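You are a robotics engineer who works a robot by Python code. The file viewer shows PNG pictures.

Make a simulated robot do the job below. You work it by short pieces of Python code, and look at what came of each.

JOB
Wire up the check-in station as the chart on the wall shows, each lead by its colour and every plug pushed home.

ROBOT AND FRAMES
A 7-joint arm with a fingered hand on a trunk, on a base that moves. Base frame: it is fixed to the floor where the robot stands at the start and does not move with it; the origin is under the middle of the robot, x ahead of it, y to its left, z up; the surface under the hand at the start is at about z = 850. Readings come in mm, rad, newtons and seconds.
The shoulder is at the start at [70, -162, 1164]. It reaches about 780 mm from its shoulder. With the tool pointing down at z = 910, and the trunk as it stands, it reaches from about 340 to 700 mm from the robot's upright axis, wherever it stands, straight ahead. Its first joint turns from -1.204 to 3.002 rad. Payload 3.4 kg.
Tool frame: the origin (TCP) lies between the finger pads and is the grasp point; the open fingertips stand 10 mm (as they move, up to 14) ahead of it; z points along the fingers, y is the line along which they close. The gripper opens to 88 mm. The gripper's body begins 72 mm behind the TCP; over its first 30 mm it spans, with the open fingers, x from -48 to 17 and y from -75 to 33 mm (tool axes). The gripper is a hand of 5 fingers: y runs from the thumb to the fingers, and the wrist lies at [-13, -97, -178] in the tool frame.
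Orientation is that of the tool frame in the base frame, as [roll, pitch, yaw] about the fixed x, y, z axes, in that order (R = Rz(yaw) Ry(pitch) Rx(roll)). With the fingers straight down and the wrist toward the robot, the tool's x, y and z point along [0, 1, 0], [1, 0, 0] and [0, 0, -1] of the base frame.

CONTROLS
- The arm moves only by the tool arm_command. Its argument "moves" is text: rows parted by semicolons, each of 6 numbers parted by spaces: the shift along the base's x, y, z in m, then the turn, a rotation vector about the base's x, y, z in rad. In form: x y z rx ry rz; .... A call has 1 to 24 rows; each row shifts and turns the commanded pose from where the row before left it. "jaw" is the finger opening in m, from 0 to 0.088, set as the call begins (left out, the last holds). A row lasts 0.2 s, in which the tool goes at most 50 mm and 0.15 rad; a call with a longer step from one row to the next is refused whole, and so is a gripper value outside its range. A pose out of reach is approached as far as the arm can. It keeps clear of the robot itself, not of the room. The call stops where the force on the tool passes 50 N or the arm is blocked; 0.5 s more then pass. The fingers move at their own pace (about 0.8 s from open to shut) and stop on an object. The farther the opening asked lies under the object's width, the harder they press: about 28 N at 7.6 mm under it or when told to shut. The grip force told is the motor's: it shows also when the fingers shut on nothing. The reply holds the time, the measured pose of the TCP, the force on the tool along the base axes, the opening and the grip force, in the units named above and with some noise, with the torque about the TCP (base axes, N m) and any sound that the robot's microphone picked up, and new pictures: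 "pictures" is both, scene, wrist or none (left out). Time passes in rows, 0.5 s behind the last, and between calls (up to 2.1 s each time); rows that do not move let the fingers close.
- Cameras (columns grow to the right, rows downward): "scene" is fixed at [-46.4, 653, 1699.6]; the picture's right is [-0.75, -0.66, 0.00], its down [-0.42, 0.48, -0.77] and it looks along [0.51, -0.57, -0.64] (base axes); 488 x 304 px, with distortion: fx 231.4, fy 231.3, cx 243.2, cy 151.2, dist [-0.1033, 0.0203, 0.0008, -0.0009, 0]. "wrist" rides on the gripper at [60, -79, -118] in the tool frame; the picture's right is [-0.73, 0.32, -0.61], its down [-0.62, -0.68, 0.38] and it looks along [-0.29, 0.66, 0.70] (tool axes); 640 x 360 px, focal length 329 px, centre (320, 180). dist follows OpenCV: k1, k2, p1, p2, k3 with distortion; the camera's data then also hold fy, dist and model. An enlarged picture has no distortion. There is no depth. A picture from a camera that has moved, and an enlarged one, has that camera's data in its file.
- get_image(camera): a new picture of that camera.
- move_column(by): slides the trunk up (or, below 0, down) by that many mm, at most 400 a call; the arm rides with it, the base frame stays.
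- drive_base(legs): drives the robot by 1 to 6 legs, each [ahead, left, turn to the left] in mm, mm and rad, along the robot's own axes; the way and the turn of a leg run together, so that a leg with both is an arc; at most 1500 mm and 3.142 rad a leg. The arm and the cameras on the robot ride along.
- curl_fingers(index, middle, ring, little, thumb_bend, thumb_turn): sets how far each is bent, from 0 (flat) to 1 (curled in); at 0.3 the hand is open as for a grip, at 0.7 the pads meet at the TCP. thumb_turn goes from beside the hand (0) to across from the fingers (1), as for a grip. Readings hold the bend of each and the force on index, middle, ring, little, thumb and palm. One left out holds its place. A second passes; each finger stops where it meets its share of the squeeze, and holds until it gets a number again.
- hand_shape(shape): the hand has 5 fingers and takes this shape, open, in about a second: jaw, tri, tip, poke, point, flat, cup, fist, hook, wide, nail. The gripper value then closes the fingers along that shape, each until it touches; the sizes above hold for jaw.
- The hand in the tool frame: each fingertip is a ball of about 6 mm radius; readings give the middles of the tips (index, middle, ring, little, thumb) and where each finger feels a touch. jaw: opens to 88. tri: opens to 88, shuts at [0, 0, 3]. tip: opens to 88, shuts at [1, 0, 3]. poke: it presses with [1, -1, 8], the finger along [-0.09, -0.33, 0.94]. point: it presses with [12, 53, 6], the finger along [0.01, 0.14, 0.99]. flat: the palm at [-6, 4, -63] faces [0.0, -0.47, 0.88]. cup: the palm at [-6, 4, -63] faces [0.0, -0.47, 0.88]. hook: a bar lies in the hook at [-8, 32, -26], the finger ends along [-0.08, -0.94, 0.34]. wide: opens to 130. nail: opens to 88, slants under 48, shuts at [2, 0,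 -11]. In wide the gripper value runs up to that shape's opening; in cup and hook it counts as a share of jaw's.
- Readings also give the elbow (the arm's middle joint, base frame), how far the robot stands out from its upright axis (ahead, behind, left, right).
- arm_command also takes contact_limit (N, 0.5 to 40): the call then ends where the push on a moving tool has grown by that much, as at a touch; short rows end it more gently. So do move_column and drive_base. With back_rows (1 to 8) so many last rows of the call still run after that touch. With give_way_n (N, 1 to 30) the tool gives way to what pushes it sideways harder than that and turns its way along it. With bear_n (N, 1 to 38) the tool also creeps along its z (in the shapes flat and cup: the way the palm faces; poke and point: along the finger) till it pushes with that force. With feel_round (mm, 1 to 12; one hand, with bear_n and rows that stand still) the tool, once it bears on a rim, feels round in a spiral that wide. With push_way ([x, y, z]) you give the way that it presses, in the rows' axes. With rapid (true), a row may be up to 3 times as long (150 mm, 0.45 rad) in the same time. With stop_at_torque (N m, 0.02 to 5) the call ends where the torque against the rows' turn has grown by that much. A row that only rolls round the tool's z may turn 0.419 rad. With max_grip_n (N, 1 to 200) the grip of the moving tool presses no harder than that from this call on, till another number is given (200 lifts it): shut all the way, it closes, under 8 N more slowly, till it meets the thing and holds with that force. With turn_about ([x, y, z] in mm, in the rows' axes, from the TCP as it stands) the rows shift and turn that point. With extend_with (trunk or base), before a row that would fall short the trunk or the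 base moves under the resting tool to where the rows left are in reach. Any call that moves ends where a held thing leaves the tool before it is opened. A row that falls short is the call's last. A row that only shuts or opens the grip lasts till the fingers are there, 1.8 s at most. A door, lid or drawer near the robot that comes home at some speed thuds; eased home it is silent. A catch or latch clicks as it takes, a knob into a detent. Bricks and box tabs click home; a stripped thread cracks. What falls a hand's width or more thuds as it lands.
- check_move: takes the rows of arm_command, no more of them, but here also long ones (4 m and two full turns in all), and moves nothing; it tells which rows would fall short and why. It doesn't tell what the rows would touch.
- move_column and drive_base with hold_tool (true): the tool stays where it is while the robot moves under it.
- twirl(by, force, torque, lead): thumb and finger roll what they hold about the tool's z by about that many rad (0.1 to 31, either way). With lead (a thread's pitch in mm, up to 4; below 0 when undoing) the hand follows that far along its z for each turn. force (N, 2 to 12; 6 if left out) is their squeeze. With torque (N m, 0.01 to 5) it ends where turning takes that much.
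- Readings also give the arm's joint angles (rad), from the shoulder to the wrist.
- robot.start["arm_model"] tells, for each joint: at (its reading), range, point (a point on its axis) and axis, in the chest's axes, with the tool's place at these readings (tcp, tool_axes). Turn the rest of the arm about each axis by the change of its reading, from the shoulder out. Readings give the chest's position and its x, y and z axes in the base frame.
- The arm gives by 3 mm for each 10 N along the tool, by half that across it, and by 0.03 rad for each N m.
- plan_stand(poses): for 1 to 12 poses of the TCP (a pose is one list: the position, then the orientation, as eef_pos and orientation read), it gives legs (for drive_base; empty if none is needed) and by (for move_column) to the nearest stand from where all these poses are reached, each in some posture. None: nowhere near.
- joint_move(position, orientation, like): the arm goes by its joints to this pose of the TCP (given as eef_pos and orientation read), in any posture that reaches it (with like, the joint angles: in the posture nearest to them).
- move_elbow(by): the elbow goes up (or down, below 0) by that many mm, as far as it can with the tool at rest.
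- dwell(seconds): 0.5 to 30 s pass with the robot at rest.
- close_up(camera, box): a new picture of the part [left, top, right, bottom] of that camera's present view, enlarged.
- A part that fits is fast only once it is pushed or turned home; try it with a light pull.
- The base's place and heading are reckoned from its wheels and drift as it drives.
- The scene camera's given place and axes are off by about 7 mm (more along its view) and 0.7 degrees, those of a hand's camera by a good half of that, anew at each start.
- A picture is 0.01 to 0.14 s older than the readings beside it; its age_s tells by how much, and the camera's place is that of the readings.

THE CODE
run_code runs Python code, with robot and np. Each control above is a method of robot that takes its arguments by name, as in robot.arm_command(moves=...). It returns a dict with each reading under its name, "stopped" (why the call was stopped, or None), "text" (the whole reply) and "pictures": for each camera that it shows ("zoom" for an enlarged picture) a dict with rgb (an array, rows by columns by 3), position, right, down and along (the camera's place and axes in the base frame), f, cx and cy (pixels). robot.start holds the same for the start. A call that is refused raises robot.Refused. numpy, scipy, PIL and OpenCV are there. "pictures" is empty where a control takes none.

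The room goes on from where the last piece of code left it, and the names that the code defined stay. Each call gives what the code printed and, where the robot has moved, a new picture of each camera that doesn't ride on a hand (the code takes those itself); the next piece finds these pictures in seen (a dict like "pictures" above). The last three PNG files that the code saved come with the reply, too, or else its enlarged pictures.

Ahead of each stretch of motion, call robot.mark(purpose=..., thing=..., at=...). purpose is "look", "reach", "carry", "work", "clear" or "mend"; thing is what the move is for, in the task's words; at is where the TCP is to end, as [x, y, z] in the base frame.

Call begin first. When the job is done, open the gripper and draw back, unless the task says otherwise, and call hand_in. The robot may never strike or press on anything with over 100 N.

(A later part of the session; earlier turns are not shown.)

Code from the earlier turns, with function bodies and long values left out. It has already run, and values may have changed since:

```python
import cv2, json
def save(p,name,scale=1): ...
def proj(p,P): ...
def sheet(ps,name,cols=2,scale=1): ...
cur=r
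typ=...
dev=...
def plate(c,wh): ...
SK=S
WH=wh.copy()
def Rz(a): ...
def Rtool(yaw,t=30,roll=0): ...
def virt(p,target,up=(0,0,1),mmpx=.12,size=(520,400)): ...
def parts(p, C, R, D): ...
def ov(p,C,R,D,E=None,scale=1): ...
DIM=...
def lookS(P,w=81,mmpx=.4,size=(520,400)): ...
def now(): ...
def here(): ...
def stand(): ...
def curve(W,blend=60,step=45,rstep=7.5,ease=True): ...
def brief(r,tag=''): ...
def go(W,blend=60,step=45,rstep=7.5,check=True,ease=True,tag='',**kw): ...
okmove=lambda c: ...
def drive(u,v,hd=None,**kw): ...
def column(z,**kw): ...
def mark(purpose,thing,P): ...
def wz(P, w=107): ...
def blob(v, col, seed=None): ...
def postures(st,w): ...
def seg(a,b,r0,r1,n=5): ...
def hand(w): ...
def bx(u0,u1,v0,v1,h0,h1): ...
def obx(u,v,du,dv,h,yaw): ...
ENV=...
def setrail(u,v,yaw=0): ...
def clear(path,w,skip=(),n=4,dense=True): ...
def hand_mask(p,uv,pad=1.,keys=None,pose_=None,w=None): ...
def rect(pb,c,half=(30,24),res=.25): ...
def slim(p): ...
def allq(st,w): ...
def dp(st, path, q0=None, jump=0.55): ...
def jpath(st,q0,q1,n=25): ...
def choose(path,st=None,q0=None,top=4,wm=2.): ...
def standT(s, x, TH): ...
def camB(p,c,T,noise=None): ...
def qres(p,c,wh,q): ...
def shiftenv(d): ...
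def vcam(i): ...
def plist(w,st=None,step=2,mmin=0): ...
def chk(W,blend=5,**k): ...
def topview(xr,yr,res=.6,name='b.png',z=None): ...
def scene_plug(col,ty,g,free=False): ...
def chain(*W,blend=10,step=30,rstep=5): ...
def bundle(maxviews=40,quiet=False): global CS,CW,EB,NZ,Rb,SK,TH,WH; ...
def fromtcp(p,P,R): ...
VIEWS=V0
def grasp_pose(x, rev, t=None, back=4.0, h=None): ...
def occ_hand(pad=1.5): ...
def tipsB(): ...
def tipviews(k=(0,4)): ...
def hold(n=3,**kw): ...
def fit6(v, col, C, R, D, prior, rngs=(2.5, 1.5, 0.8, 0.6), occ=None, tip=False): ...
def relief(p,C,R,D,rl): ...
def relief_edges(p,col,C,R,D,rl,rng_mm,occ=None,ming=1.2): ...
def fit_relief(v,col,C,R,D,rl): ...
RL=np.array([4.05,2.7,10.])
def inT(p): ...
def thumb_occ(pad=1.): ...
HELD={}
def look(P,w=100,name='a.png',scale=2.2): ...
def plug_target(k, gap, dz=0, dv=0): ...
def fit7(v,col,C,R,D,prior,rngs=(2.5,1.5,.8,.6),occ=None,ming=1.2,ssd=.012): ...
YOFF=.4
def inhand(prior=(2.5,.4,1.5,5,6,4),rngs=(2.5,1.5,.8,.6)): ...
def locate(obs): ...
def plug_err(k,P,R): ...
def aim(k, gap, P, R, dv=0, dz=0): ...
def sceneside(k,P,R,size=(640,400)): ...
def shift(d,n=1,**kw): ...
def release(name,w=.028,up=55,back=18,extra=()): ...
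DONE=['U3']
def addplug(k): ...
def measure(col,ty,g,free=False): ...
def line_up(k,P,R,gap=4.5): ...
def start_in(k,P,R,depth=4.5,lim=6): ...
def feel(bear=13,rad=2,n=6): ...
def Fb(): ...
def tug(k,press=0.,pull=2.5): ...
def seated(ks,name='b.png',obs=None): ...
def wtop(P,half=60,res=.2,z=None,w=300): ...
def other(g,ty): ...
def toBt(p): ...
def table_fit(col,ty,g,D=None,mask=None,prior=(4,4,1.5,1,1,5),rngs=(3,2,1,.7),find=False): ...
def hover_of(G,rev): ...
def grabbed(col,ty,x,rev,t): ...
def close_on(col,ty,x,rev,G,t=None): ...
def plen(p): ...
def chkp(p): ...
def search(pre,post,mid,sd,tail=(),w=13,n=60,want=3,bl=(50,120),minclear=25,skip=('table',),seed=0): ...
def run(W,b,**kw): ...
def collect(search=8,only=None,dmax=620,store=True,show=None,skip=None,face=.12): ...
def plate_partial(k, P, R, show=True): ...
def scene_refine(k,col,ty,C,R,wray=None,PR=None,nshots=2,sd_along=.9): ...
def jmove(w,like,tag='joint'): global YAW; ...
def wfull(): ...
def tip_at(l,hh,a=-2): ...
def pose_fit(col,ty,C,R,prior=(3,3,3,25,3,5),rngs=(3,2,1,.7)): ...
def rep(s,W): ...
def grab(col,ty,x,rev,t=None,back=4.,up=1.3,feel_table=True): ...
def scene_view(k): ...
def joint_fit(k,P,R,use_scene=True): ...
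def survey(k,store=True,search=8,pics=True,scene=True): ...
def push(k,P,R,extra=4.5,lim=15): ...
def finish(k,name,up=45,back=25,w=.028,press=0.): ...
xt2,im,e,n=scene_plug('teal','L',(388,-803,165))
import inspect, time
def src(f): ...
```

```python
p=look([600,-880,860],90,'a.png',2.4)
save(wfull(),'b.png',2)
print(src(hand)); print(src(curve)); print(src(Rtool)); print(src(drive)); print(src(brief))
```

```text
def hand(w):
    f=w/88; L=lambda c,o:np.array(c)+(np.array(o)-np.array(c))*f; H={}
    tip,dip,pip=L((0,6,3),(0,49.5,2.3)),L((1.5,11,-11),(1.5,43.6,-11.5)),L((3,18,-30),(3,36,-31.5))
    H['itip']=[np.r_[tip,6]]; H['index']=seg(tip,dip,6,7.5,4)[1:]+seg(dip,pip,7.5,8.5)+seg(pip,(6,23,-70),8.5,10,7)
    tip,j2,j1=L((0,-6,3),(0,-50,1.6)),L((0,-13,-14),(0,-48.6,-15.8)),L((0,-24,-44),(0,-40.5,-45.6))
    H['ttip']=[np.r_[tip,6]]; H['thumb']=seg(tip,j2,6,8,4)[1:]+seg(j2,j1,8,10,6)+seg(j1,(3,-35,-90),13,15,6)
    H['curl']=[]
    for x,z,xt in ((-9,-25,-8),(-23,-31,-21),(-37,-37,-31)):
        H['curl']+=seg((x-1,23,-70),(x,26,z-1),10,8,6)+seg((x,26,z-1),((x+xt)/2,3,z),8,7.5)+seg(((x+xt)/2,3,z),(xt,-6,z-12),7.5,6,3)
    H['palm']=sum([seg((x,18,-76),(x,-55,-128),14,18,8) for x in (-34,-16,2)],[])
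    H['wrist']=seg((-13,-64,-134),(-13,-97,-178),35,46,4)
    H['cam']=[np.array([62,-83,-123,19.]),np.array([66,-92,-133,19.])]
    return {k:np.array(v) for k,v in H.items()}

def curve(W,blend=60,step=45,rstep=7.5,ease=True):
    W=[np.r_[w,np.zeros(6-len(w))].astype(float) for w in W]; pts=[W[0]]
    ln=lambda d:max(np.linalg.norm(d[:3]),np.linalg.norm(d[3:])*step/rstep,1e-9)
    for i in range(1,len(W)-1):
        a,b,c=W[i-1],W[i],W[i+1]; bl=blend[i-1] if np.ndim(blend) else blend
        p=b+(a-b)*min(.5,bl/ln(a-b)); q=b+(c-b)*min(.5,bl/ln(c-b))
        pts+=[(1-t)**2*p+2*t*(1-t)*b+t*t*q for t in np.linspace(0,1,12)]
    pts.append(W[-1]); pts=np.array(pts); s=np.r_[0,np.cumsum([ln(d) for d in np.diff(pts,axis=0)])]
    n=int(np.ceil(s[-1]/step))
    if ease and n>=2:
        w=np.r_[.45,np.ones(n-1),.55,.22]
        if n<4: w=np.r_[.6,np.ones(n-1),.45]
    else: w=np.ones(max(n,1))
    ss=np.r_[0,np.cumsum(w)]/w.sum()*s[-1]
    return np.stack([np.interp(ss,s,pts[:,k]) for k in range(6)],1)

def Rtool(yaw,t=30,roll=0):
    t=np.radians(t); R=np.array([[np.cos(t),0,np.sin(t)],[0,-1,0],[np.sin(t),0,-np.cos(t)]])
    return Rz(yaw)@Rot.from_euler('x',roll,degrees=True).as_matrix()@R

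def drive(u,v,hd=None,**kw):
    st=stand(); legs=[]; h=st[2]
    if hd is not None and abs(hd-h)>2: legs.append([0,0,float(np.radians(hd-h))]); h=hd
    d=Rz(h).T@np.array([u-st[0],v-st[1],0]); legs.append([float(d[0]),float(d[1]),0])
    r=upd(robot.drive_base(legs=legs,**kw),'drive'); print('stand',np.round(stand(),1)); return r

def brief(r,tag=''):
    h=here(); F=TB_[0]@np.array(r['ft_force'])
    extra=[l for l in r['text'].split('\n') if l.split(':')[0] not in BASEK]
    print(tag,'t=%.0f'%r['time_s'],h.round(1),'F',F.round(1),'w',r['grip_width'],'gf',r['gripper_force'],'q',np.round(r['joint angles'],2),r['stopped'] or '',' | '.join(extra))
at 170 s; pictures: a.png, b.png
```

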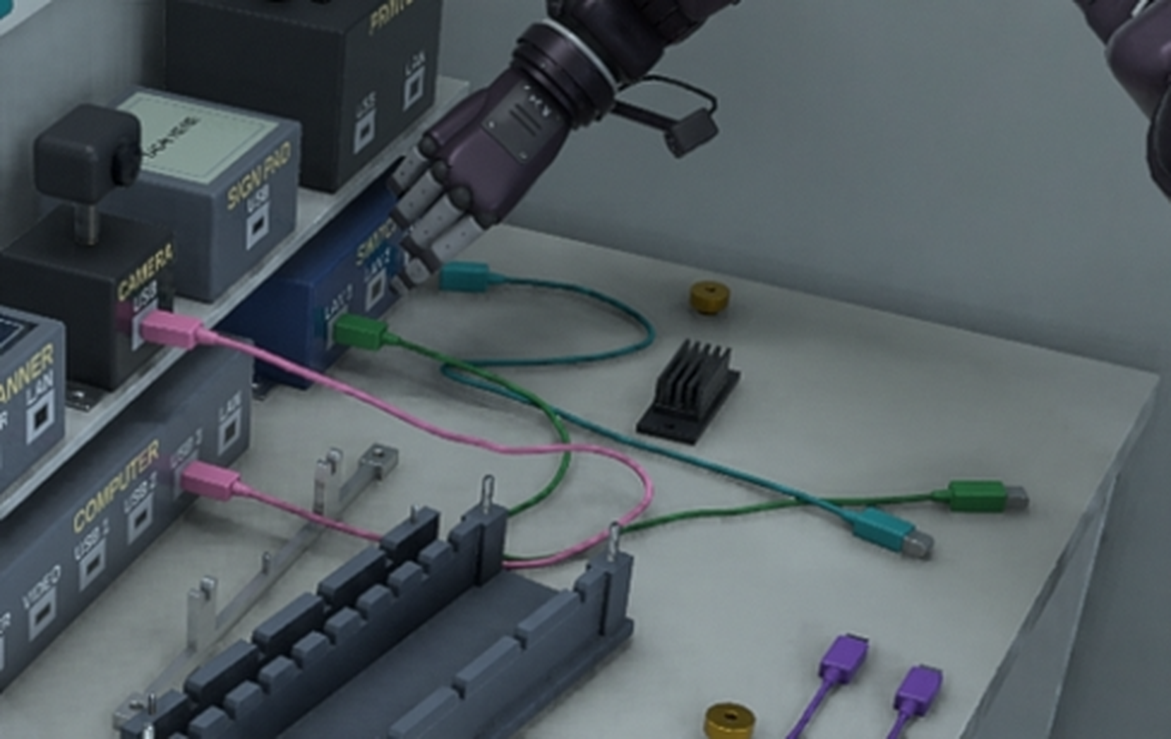

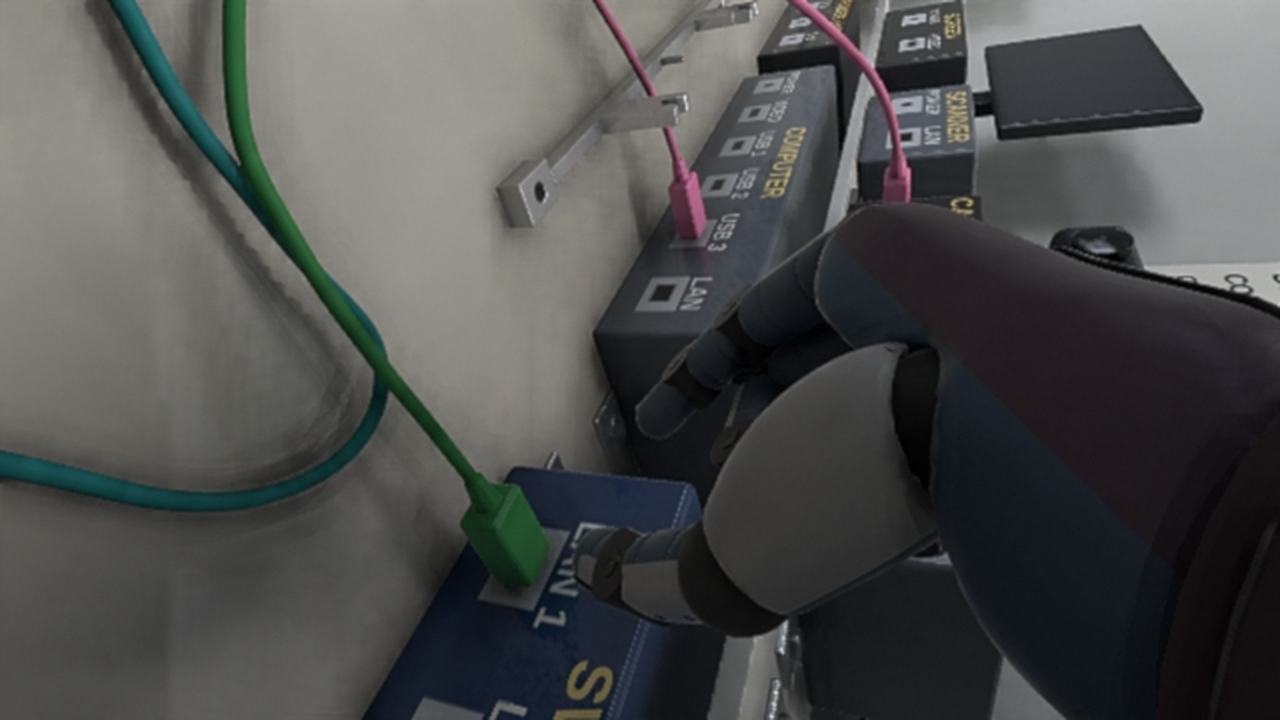

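```python
x,im,e,n=scene_plug('teal','L',xt2[:3]); print(x,e,n); xt2=x
G=grasp_pose(xt2,False,h=7.4); Hv=hover_of(G,False); print(G,Hv)
HELD.update(col='teal',ty='L',rev=False,t=30,C=Rtool(0,30).T@np.array([4,0,-.9])+[0,0,2.6],R=Rtool(0,30).T)
A=plug_target('pL',26,34); B=plug_target('pL',-13); print(A,B)
print('clear',clear([A,plug_target('pL',4),B],13,n=5))
M=np.array([450,-850,1060,90,25,0.])
for s in [stand(),(50,-559,47.6,1250),(50,-559,47.6,1320),(30,-650,47.6,1200),(30,-650,47.6,1280)]:
    print(np.round(s),rep(s,[Hv,G]),rep(s,[A,plug_target('pL',4),B]),rep(s,[Hv,G,G+[0,0,80,0,0,0],M,A+[-60,0,30,0,0,0],A,B]))
print(cur['joint angles'])
plist(Hv,mmin=.05)
```

```text
[ 389.06 -802.06  162.54] 0.13399429733969656 49
[ 394.12 -803.65  861.15  162.54   30.      0.  ] [ 418.92 -811.45  897.15  162.54   30.      0.  ]
[ 695.84 -973.32 1009.48    0.     30.     -0.  ] [ 734.84 -973.32  975.48    0.     30.     -0.  ]
clear [(11.3, 'itip', 'printer'), (11.4, 'ttip', 'printer'), (12.7, 'index', 'printer'), (13.5, 'thumb', 'printer'), (18.2, 'itip', 'shelf')]
[  50. -559.   48. 1184.] (0.29, [0.8, 2.1, -2.1, 1.6, -0.0, 1.1, 1.2]) (0.77, [1.8, 0.8, 1.7, 1.5, -1.2, -0.6, 0.0]) (-0.11, [0.3, 2.0, -1.9, 1.6, -2.8, -1.2, -2.2])
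[  50. -559.   48. 1250.] (0.32, [0.7, 1.8, -2.2, 1.4, 0.3, 1.1, 1.0]) (0.69, [1.4, 0.8, 1.9, 1.4, -1.0, -0.7, 0.1]) (-0.07, [0.6, 1.8, -2.2, 1.4, -2.8, -1.1, -2.2])
[  50. -559.   48. 1320.] (0.25, [-0.5, 1.5, -1.3, 1.2, -2.6, -1.2, -2.4]) (0.64, [0.9, 0.7, 1.9, 1.3, -0.8, -0.8, 0.4]) (-0.02, [0.3, 1.5, -2.1, 1.2, -2.5, -1.2, -2.4])
[  30. -650.   48. 1200.] (0.56, [0.6, 2.0, -1.8, 1.8, 0.0, 0.9, 1.3]) (0.78, [1.6, 0.5, 1.7, 1.6, -1.2, -0.6, 0.2]) (0.04, [2.1, 1.0, 2.1, 1.8, -2.1, -1.3, -2.6])
[  30. -650.   48. 1280.] (0.57, [0.4, 1.7, -1.8, 1.6, 0.3, 0.8, 1.0]) (0.72, [1.3, 0.5, 1.8, 1.5, -1.0, -0.7, 0.4]) (-0.02, [1.5, 1.0, 2.5, 1.6, -1.9, -1.4, -2.7])
[0.754, 1.88, -1.801, 1.091, 0.396, 0.965, 0.272]
[ 1.15  2.2  -2.11  1.59  2.77 -1.17 -1.63] 0.09 [ 308. -907. 1237.]
[ 1.28  2.24 -2.11  1.59  2.65 -1.22 -1.53] 0.20 [ 291. -915. 1220.]
[ 1.4   2.29 -2.1   1.59  2.53 -1.27 -1.43] 0.14 [ 275. -920. 1201.]
[ 1.52  2.34 -2.08  1.59  2.41 -1.34 -1.35] 0.07 [ 260. -923. 1180.]
[-0.42  1.94 -1.55  1.59 -2.45 -1.32 -2.51] 0.10 [ 459. -791. 1262.]
[-0.17  1.95 -1.68  1.59 -2.56 -1.25 -2.42] 0.16 [ 443. -808. 1271.]
[ 0.07  1.96 -1.79  1.59 -2.69 -1.2  -2.32] 0.18 [ 425. -825. 1276.]
[ 0.3   1.99 -1.9   1.59  0.33  1.16  0.93] 0.25 [ 406. -842. 1277.]
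[ 0.5   2.02 -1.98  1.59  0.19  1.13  1.04] 0.28 [ 386. -858. 1276.]
[ 0.69  2.06 -2.04  1.59  0.05  1.12  1.16] 0.29 [ 366. -873. 1271.]
[ 0.85  2.1  -2.08  1.59 -0.09  1.12  1.28] 0.29 [ 346. -886. 1262.]
[ 1.01  2.15 -2.1   1.59 -0.23  1.14  1.4 ] 0.27 [ 327. -897. 1251.]
[ 1.15  2.2  -2.11  1.59 -0.37  1.17  1.51] 0.24 [ 308. -907. 1237.]
[ 1.28  2.24 -2.11  1.59 -0.5   1.22  1.61] 0.20 [ 291. -915. 1220.]
[ 1.4   2.29 -2.1   1.59 -0.62  1.27  1.71] 0.14 [ 275. -920. 1201.]
[ 1.52  2.34 -2.08  1.59 -0.73  1.34  1.8 ] 0.07 [ 260. -923. 1180.]
[-0.42  1.94 -1.55  1.59  0.69  1.32  0.63] 0.10 [ 459. -791. 1262.]
[-0.17  1.95 -1.68  1.59  0.58  1.25  0.72] 0.16 [ 443. -808. 1271.]
[ 0.07  1.96 -1.79  1.59  0.46  1.2   0.82] 0.21 [ 425. -825. 1276.]
at 170 s; pictures: 821_zoom.png
```

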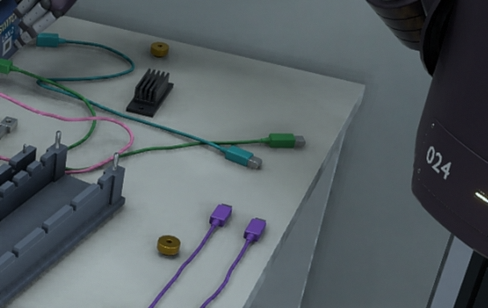

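```python
print([ (j['range']) for j in robot.start['arm_model']['joints']] if 'joints' in robot.start['arm_model'] else robot.start['arm_model'])
plist(A,mmin=.2,step=2)
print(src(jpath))
```

```text
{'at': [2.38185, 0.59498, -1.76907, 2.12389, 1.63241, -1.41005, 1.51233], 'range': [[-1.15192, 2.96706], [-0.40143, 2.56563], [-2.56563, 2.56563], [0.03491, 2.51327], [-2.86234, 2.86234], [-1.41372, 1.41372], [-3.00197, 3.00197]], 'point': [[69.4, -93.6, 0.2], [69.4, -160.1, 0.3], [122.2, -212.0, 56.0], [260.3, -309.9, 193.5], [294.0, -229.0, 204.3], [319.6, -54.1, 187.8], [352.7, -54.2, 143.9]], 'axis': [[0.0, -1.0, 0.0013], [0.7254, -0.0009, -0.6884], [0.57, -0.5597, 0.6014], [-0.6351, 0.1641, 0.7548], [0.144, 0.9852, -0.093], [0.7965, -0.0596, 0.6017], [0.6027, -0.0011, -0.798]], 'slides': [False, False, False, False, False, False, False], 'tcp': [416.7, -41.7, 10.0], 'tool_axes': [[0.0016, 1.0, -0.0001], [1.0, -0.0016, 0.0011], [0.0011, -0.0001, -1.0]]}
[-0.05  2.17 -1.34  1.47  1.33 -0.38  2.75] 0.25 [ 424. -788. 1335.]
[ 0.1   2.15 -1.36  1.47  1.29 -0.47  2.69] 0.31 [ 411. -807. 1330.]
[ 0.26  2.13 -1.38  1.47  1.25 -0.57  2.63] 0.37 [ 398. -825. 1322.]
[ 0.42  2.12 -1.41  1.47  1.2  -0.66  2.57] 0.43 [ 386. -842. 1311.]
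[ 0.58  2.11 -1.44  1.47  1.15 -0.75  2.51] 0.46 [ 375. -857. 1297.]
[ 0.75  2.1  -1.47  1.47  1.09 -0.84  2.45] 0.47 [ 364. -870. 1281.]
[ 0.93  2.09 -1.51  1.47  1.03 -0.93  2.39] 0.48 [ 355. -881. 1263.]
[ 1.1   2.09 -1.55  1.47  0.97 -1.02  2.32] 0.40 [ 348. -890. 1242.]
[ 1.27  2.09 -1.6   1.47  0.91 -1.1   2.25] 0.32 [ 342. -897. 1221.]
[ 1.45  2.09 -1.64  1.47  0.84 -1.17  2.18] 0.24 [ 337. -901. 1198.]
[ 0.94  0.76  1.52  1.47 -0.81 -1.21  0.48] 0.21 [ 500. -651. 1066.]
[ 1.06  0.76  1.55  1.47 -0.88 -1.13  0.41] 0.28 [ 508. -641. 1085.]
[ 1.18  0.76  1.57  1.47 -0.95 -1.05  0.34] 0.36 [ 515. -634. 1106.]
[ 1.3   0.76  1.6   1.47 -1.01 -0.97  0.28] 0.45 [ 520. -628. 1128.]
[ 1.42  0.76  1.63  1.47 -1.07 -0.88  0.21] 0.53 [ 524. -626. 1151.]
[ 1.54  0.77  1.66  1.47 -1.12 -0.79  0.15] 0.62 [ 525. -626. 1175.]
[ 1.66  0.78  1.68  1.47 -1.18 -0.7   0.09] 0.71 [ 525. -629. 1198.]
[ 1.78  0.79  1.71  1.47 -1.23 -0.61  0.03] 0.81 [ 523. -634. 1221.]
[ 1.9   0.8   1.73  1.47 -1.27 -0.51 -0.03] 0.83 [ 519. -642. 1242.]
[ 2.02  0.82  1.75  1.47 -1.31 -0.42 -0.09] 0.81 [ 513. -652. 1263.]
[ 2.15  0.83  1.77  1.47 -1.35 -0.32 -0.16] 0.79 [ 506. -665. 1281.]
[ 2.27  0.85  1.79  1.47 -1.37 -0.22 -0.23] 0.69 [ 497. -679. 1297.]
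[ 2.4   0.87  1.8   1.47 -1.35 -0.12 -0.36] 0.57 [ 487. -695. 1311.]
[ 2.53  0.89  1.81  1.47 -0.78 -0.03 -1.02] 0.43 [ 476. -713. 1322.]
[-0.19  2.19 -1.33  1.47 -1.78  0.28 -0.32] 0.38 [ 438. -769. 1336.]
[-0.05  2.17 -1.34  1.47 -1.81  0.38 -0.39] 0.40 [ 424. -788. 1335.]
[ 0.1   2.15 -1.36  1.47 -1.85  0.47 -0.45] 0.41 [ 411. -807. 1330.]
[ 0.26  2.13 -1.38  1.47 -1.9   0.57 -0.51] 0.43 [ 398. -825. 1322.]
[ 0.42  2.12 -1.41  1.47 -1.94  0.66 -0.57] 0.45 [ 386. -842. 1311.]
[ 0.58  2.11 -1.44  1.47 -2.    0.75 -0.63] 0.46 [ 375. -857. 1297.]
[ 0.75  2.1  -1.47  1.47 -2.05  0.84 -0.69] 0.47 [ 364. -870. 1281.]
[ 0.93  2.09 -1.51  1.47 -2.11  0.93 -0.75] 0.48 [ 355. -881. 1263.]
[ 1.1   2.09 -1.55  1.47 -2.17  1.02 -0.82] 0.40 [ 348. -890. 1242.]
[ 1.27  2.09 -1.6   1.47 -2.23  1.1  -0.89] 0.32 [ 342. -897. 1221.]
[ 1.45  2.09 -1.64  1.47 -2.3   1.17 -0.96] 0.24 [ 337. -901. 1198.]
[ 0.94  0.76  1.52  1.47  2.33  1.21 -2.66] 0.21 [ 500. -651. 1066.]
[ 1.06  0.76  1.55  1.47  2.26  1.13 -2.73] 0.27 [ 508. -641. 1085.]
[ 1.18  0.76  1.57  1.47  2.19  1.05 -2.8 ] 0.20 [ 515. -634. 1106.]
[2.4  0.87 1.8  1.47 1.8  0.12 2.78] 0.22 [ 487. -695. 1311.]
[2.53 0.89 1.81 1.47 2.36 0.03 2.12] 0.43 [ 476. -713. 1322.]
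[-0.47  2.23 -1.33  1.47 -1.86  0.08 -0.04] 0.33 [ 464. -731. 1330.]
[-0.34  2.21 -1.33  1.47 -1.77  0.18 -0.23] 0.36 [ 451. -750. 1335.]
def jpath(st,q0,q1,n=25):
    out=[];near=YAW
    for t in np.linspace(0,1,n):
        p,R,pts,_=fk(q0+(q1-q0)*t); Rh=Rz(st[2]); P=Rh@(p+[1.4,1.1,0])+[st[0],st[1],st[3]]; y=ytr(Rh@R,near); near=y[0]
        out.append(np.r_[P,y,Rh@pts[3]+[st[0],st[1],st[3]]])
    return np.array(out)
at 170 s; pictures: none, as the robot has not moved
```

```python
W=[[630,-838,985,180,-22,0],[470,-822,965,166,24,0],Hv]
p=curve([here()]+W,60,45,7.8); print(len(p),clear(p,29,n=4),clear([G],29,n=3)); print(chkp(np.vstack([p,G])))
mark('reach','teal plug',G)
r=run(W,60,jaw=.029,tag='hover')
x,im=table_fit('teal','L',xt2,find=False,prior=(4,4,.5,1,1,5)); print(xt2)
sheet([im,wfull()],'b.png',2)
```

```text
13 [(36.8, 'ttip', 'plugL1'), (38.4, 'itip', 'plugL1'), (39.0, 'ttip', 'switch'), (41.2, 'itip', 'switch')] [(15.6, 'curl', 'table'), (44.0, 'palm', 'table'), (49.0, 'palm', 'sink')]
every row is in reach
hover t=173 [ 421.1 -812.3  897.3  162.4   30.3    0.2] F [ 0.3  1.1 -0.4] w 29.6 gf 0.1 q [ 0.27  2.   -1.87  1.61  0.33  1.15  0.93]  
plug [ 391.41 -804.49  166.89] z -0.6 tilt [-2.01  0.45] err 0.021 n 183
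[ 389.06 -802.06  162.54]
at 173 s; pictures: scene, b.png
```

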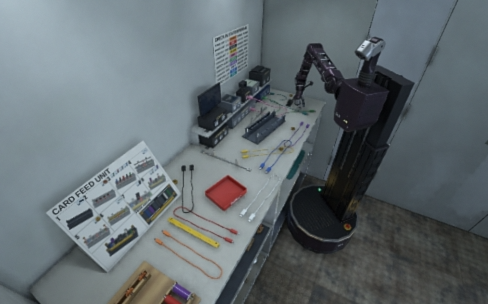

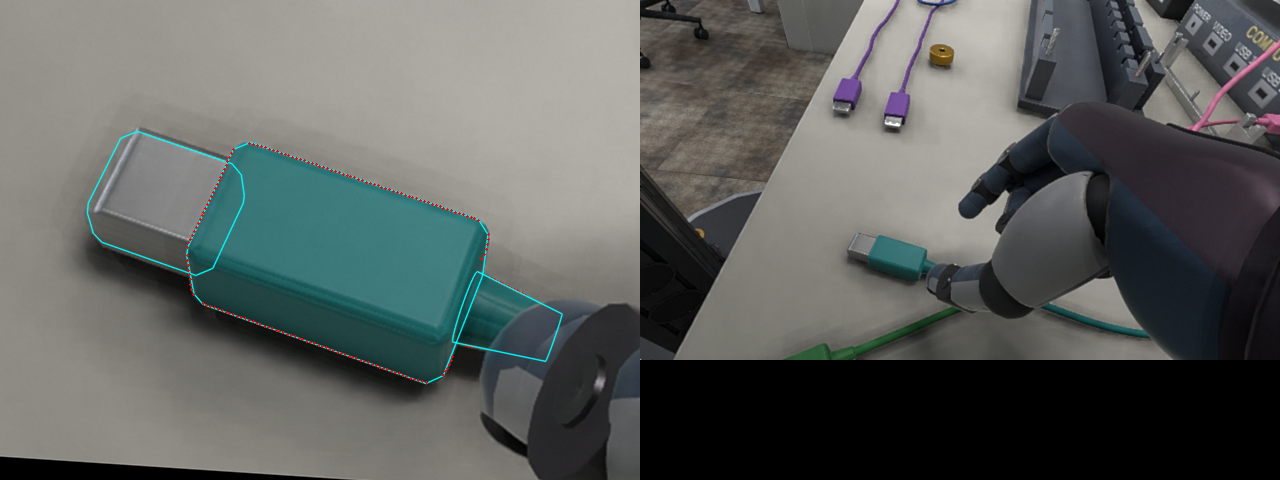

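```python
xt2=x[:3]; G=grasp_pose(xt2,False,h=7.6); 
go([G+np.r_[Rz(G[3])@[-6,0,13],0,0,0],G],blend=8,step=14,tag='down')
print(G-here())
im=close_on('teal','L',xt2,False,G); sheet([im,wfull()],'b.png',2); print(cur['fingertips'])
```

```text
down t=175 [ 394.  -805.5  861.   166.8   29.7    0. ] F [ 0.  -0.4 -0.1] w 29.6 gf 0.0 q [ 0.29  1.91 -1.93  1.64  0.34  1.06  0.81]  
[ 2.54 -0.23  0.35  0.1   0.26 -0.03]
grip t=176 [ 398.2 -805.7  862.5  166.7   29.8   -0. ] F [-0.6  0.2  0.8] w 11.6 gf 18.1 q [ 0.29  1.91 -1.92  1.63  0.33  1.07  0.82]  mean force: [-0.24, 0.04, 0.04] | touch: [[1.5, 7.1, 3.5], -, -, -, [0.1, -8.8, 1.3]]
in hand: ball [-5.75 -0.11  1.41] rpy [-5.21 -0.03  1.25] scale 0.5 sd [0.07 0.34 0.58 0.86 0.69 0.39] err 0.022 n 141
in hand: ball [-5.77 -0.07  1.47] rpy [-5.14 -0.01  1.24] scale 0.5 sd [0.07 0.32 0.67 0.85 0.74 0.37] err 0.021 n 141
[[0.6, 9.8, 2.7], [-8.3, -3.1, -42.4], [-21.6, -6.3, -49.2], [-29.6, -6.8, -53.3], [0.6, -13.2, 1.9]]
at 176 s; pictures: scene, b.png
```

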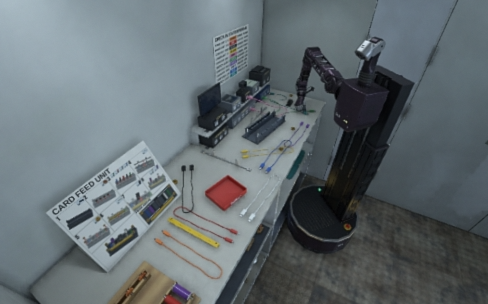

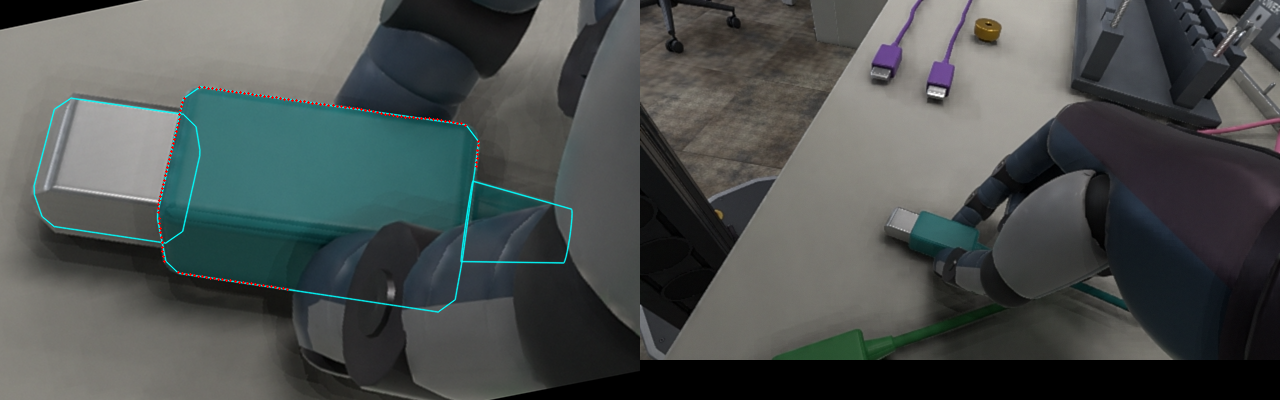

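```python
A=plug_target('pL',26,34); print(A)
h=here(); L1=h+[0,0,70,0,0,0]; A0=A+[-45,10,25,0,0,0]
def nearq(w,q0,st=None):
    q,m,el=allq(st or stand(),np.r_[w,0][:6]); d=np.abs(q-q0).max(1)+np.linalg.norm(q-q0,axis=1)*.3+10*(m<.05); i=d.argmin(); return q[i],m[i]
q0,m=nearq(L1,np.array(cur['joint angles'])); print(q0,m)
for ql in ([.42,2.12,-1.41,1.47,1.2,-.66,2.57],[.9,2.1,-1.5,1.47,1.03,-.93,2.39],[0.1,2.15,-1.36,1.47,-1.85,.47,-.45]):
    q1,m=nearq(A0,np.array(ql)); J=jpath(stand(),q0,q1,9); print(q1,m); print(J.round())
    p=np.vstack([h,L1,J[1:-1,:6],A0,A]); print(chkp(curve(list(p),20,45,7.8)))
```

```text
[ 693.67 -974.81 1009.37   -1.24   29.93    5.14]
[ 0.13  2.1  -1.8   1.73  0.33  1.17  0.83] 0.2406080216203379
[ 0.48  2.3  -1.47  1.66  1.27 -0.62  2.56] 0.2695085413274634
[[ 398. -806.  933.  167.   30.   -0.  406. -823. 1314.]
 [ 452. -812.  919.  150.   23.    8.  400. -825. 1320.]
 [ 507. -823.  916.  130.   16.   12.  393. -828. 1325.]
 [ 557. -839.  924.  108.   11.   11.  386. -830. 1330.]
 [ 599. -859.  941.   86.   10.    7.  378. -833. 1335.]
 [ 631. -885.  963.   64.   12.    3.  370. -836. 1339.]
 [ 651. -912.  988.   42.   17.    1.  362. -839. 1343.]
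 [ 657. -940. 1013.   20.   24.    2.  353. -842. 1346.]
 [ 649. -965. 1035.   -1.   30.    5.  343. -846. 1349.]]
every row is in reach
[ 0.92  2.27 -1.49  1.66  1.14 -0.93  2.39] 0.2967973865320519
[[ 398. -806.  933.  167.   30.   -0.  406. -823. 1314.]
 [ 462. -809.  914.  151.   21.    7.  395. -831. 1317.]
 [ 525. -818.  911.  132.   12.    8.  384. -839. 1319.]
 [ 583. -833.  923.  110.    7.    5.  372. -848. 1319.]
 [ 628. -855.  945.   88.    7.    0.  360. -856. 1317.]
 [ 658. -882.  971.   66.   11.   -4.  347. -865. 1314.]
 [ 671. -912.  998.   43.   19.   -5.  334. -874. 1309.]
 [ 668. -941. 1020.   20.   26.   -1.  322. -882. 1302.]
 [ 649. -965. 1035.   -1.   30.    5.  309. -891. 1294.]]
every row is in reach
[ 0.2   2.32 -1.46  1.66 -1.8   0.41 -0.46] 0.24888624367805834
[[ 398. -806.  933.  167.   30.   -0.  406. -823. 1314.]
 [ 393. -846.  926.  188.   23.    4.  402. -822. 1321.]
 [ 404. -890.  925.  211.   18.   10.  399. -820. 1329.]
 [ 431. -930.  930.  234.   16.   16.  395. -818. 1336.]
 [ 471. -962.  941.  258.   18.   20.  391. -816. 1343.]
 [ 517. -981.  960.  284.   22.   22.  387. -814. 1350.]
 [ 566. -988.  983.  310.   27.   20.  383. -812. 1357.]
 [ 611. -981. 1009.  335.   30.   14.  378. -810. 1363.]
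 [ 649. -965. 1035.  359.   30.    5.  373. -808. 1370.]]
would fall short: row 12, 13, 14, 15, 16, 17, 18, 19, 20 (row 12: joint 6 at its end (1 is at the shoulder); short by 2.0 mm and 0.192 rad; another posture of the arm reaches the last pose; with extend_with the robot looks for a place from which the rows are in reach)
at 176 s; pictures: scene
```

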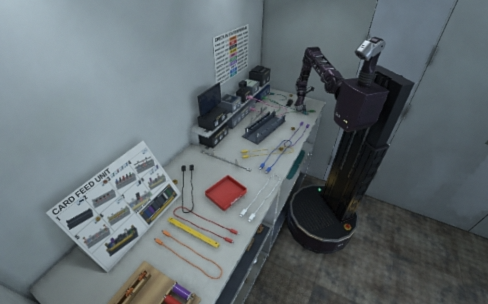

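```python
W=[h+[0,0,55,0,0,0],[470,-815,1000,140,18,9],[565,-855,1040,90,10,7],[635,-925,1042,32,20,2],A+[-25,4,14,6,0,0],A]
p=curve([here()]+W,50,45,7.8); print(len(p),clear(p[2:],12,n=3)); c=chkp(np.vstack([p,plug_target('pL',4),plug_target('pL',-15)])); print(c)
if okmove(c):
    mark('carry','teal plug to the printer LAN socket',plug_target('pL',4))
    run(W,50,tag='carry')
    inhand(); P,R=survey('pL'); look([600,-900,880],90,'a.png',2.2)
```

```text
27 [(52.3, 'ttip', 'printer'), (52.7, 'itip', 'printer'), (54.2, 'index', 'printer')]
every row is in reach
carry t=183 [ 691.8 -974.4 1006.6   -0.8   30.1    5.2] F [ 0.5 -0.3  0.2] w 9.5 gf 18.4 q [ 0.31  2.15 -1.41  1.45  1.39 -0.53  2.51]  touch: [[1.1, 7.1, 3.3], -, -, -, [1.8, -8.6, 2.3]]
in hand: ball [-6.13 -0.39  1.59] rpy [-4.72 -0.99 -4.52] scale 0.1 sd [0.07 0.32 0.66 0.86 0.72 0.36] err 0.030 n 144
in hand: ball [-6.22 -0.08  2.22] rpy [-4.8  -0.98 -4.51] scale 0.5 sd [0.09 0.32 0.67 0.85 0.71 0.35] err 0.026 n 142
Traceback (most recent call last):
  File "code120", line 7, in <module>
    inhand(); P,R=survey('pL'); look([600,-900,880],90,'a.png',2.2)
                  ~~~~~~^^^^^^
  File "code104", line 27, in survey
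    im=inhand(); obs=collect(search=search,store=store); P,R=locate(obs); im2=wfull()
                     ~~~~~~~^^^^^^^^^^^^^^^^^^^^^^^^^^^
  File "code77", line 7, in collect
    c=SK[k]; d=c-f['position']; dist=np.linalg.norm(d); fc=d[0]/dist
      ~~^^^
KeyError: 'save'
at 183 s; pictures: scene, 848_zoom.png, 850_zoom.png
```

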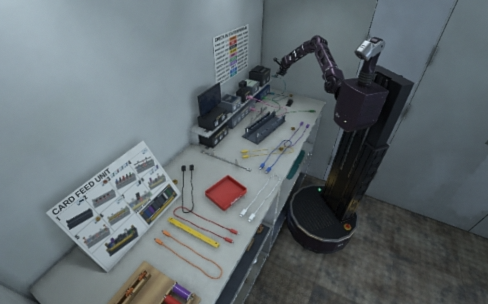

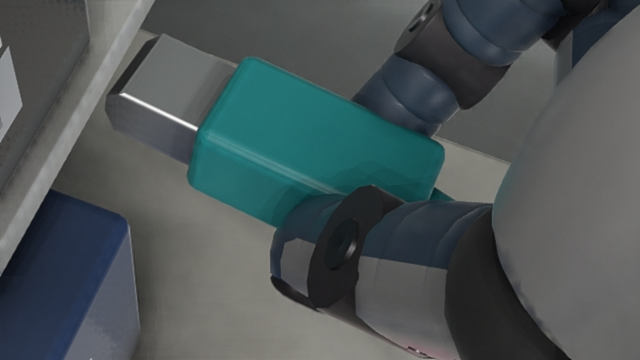

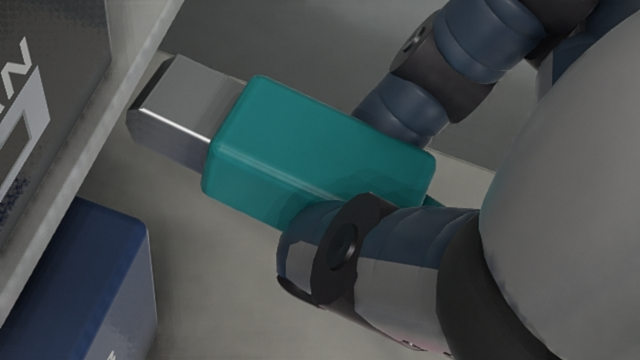

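```python
names=list(SK.keys()); print(names, dev)
P,R=survey('pL'); look([600,-900,880],90,'a.png',2.2); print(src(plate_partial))
```

```text
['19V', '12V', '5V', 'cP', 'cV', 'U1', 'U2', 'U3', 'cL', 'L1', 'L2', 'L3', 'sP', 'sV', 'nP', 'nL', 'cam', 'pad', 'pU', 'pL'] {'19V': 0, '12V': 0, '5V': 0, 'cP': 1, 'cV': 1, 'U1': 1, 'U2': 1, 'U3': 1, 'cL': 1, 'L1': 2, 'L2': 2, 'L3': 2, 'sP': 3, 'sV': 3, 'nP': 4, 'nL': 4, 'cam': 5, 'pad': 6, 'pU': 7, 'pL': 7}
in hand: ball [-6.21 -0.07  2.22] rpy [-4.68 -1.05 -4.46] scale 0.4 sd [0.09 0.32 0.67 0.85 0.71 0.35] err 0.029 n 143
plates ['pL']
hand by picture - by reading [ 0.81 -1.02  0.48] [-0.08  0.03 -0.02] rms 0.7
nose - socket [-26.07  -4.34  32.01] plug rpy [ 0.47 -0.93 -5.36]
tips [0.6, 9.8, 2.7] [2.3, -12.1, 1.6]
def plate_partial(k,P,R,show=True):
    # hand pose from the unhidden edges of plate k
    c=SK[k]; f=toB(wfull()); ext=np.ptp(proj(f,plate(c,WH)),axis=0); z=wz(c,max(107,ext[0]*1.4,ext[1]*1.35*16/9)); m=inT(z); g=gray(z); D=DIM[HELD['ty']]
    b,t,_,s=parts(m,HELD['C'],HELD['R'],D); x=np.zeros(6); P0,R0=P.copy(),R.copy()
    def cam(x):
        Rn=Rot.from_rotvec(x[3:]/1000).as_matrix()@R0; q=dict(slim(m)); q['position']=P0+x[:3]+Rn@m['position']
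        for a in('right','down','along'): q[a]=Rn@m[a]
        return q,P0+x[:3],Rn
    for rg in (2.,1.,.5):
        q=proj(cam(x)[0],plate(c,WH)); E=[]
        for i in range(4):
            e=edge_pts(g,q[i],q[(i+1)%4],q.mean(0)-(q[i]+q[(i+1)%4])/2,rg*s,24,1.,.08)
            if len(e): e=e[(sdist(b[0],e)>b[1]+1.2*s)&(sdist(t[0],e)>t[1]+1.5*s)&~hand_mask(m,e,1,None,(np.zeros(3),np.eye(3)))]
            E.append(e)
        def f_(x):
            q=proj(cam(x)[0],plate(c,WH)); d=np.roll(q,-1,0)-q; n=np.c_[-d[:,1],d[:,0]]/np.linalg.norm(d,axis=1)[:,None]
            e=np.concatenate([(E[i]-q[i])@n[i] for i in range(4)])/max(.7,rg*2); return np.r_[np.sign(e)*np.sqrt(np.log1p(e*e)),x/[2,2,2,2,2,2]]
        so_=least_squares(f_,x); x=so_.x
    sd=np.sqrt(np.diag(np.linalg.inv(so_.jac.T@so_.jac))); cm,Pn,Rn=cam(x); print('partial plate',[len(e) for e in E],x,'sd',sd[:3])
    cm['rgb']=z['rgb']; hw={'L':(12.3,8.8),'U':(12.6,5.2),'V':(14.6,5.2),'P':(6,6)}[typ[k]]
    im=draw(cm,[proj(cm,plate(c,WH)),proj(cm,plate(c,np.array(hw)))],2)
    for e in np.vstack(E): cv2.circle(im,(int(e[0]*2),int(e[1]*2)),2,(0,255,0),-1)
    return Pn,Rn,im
at 183 s; pictures: b.png, a.png
```

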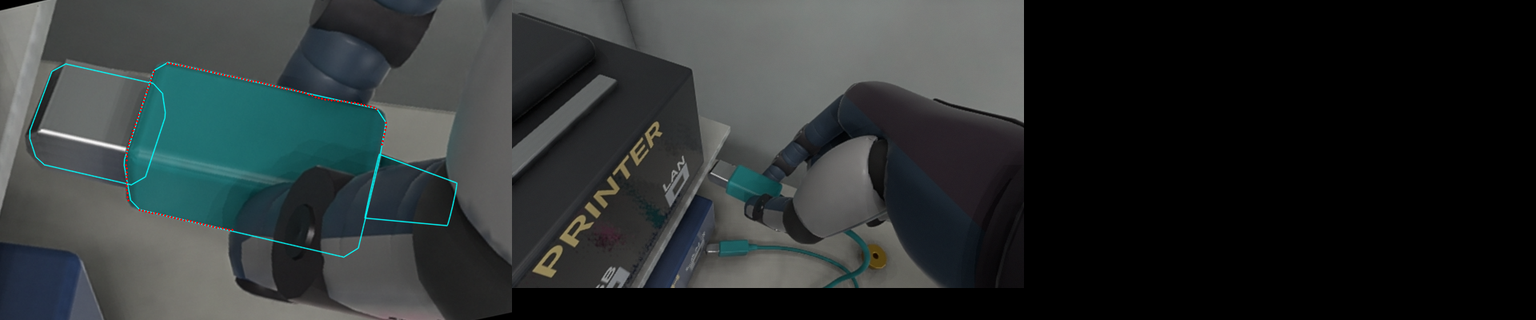

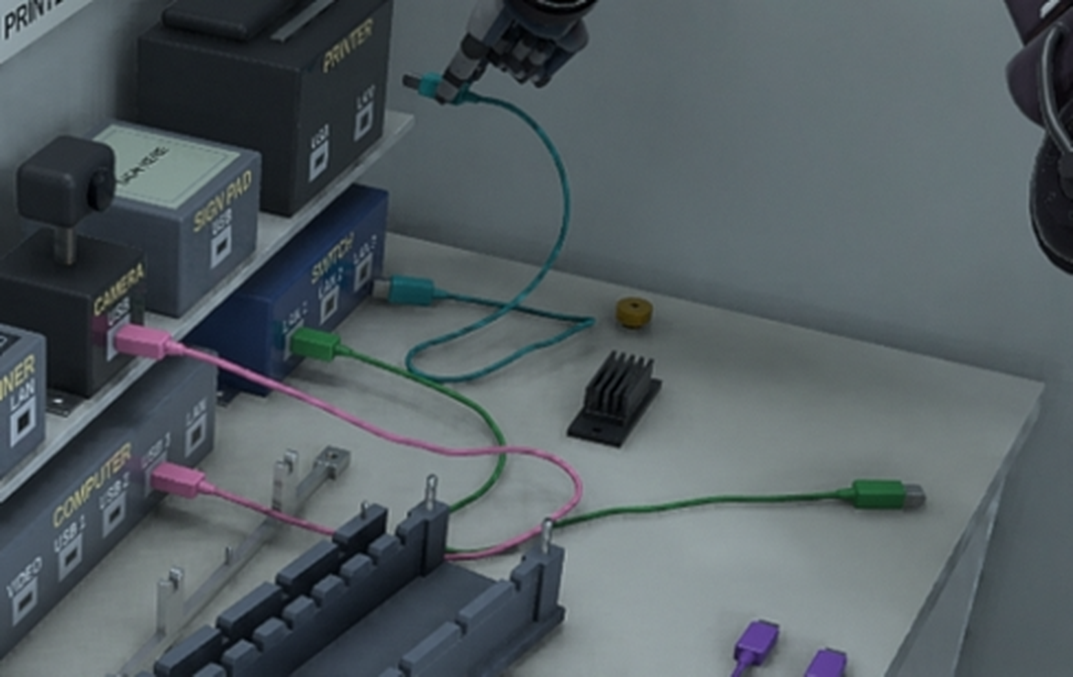

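```python
z=wz(np.array([705,-965,858.]),130); v=virt(toBt(z),np.array([705,-965,858.]),mmpx=.16,size=(640,400))
sheet([v,lookS(np.array([690,-960,858.]),40,.25,(640,400))],'a.png',2)
im=topview((450,800),(-1080,-760),res=.45,name='b.png')
```

```text
at 183 s; pictures: a.png, b.png
```

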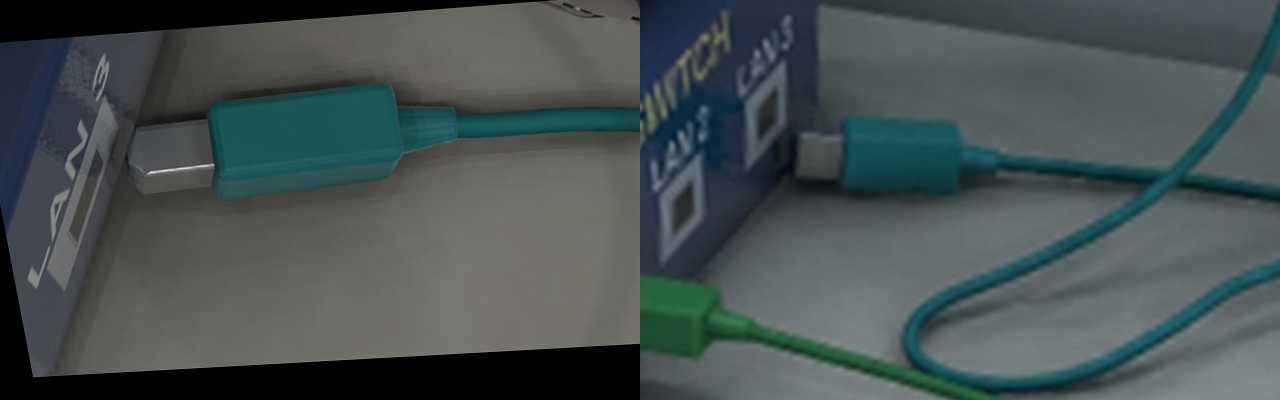

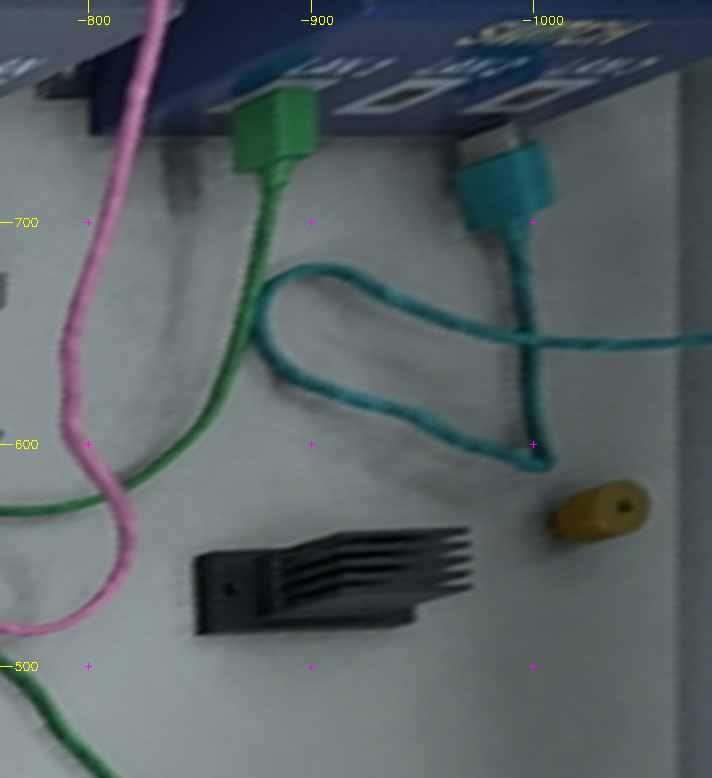

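```python
bundle(quiet=True); P,R=locate(VIEWS[-1]['obs']); plug_err('pL',P,R)
P,R=line_up('pL',P,R)
```

```text
CW [-1.89  1.45 -2.18  0.03 -2.54  6.3 ] sd [0.44 0.24 0.49 0.76 0.43 0.51] WH [27.12 19.15] EB [-0.02 -0.13] stand [-4.47  4.85 -3.4 ] rms [0.5, 0.3, 0.4, 0.3, 0.3, 0.3, 0.5, 0.4, 0.3, 0.3, 0.4, 0.4, 0.5, 0.3, 0.3, 0.3, 0.8]
hand by picture - by reading [ 0.73 -0.58  0.19] [-0.07  0.03 -0.02] rms 0.5
nose - socket [-25.97  -4.3   31.63] plug rpy [ 0.48 -0.94 -5.38]
line up t=184 [ 715.6 -973.7  979.6    4.4   29.     4.7] F [ 0.6 -0.6  0.5] w 9.1 gf 17.8 q [ 0.32  2.04 -1.41  1.33  1.4  -0.48  2.4 ]  touch: [[0.6, 7.2, 2.8], -, -, -, [1.8, -9.7, 2.2]]
in hand: ball [-6.62  0.15  2.28] rpy [-5.53 -1.36 -1.72] scale 0.7 sd [0.09 0.32 0.67 0.84 0.8  0.41] err 0.024 n 143
plates []
hand by picture - by reading [-1.53  0.38 -1.56] [-0.02 -0.1  -0.01] rms 0.0
partial plate [24, 24, 10, 24] [ 0.74  0.41 -0.2  -0.3  -0.28 -0.42] sd [0.14 0.15 0.39]
nose - socket [-4.29  1.87  1.87] plug rpy [-0.88 -0.48  2.67]
joint: change [ 0.12  0.52  1.19  4.66 -0.63  0.41] scale -1.3 grow -0.30 dP [ 0.08 -0.01  0.08] n 143 49
nose - socket [-4.14  2.59  3.44] plug rpy [ 3.79 -1.    3.11]
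tips [0.0, 9.4, 3.0] [0.8, -11.4, 1.1]
at 184 s; pictures: scene, b.png
```

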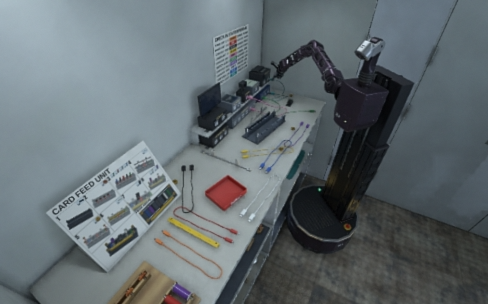

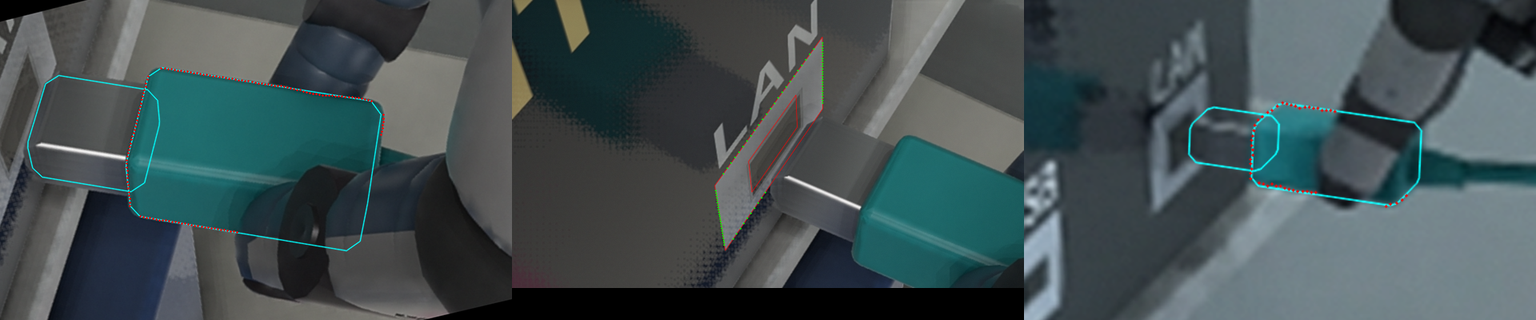

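```python
def scene_avg(k,n=4,mmpx=.1,size=(800,500)):
    vs=[]
    for i in range(n):
        v=lookS(SK[k]-[20,0,0],40,mmpx,size); vs.append(v['rgb'].astype(float))
    v0=scene_view(k); v['position']=v0['position']; v['rgb']=np.clip(np.mean(vs,0),0,255).astype(np.uint8); return v
sv=scene_avg('pL')
C,Rr=HELD['C'],HELD['R']
raw=np.clip((sv['rgb'].astype(float)-20)*1.9,0,255).astype(np.uint8)
sv2=dict(sv); sv2['rgb']=raw
im=ov(sv2,P+R@C,R@Rr,DIM['L']); q=proj(sv,plate(SK['pL'],WH)); cv2.polylines(im,[q.round().astype(np.int32)],True,(255,255,0),1)
sheet([raw,im],'a.png',2); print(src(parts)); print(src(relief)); print(RL, YOFF)
```

```text
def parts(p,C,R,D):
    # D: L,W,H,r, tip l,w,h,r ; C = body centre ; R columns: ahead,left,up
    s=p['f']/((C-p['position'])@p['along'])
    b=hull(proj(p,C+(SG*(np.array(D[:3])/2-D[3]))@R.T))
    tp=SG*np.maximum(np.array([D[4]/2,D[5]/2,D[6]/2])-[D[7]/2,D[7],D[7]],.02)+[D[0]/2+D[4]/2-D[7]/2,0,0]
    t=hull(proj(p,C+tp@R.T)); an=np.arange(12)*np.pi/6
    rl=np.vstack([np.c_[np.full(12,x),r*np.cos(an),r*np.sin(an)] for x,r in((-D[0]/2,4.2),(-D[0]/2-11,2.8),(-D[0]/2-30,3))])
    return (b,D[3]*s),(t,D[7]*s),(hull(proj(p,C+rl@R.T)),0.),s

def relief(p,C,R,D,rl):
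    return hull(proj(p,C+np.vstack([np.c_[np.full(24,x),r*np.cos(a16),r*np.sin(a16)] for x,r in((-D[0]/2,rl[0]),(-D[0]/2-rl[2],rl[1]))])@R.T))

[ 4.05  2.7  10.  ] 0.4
at 184 s; pictures: a.png
```

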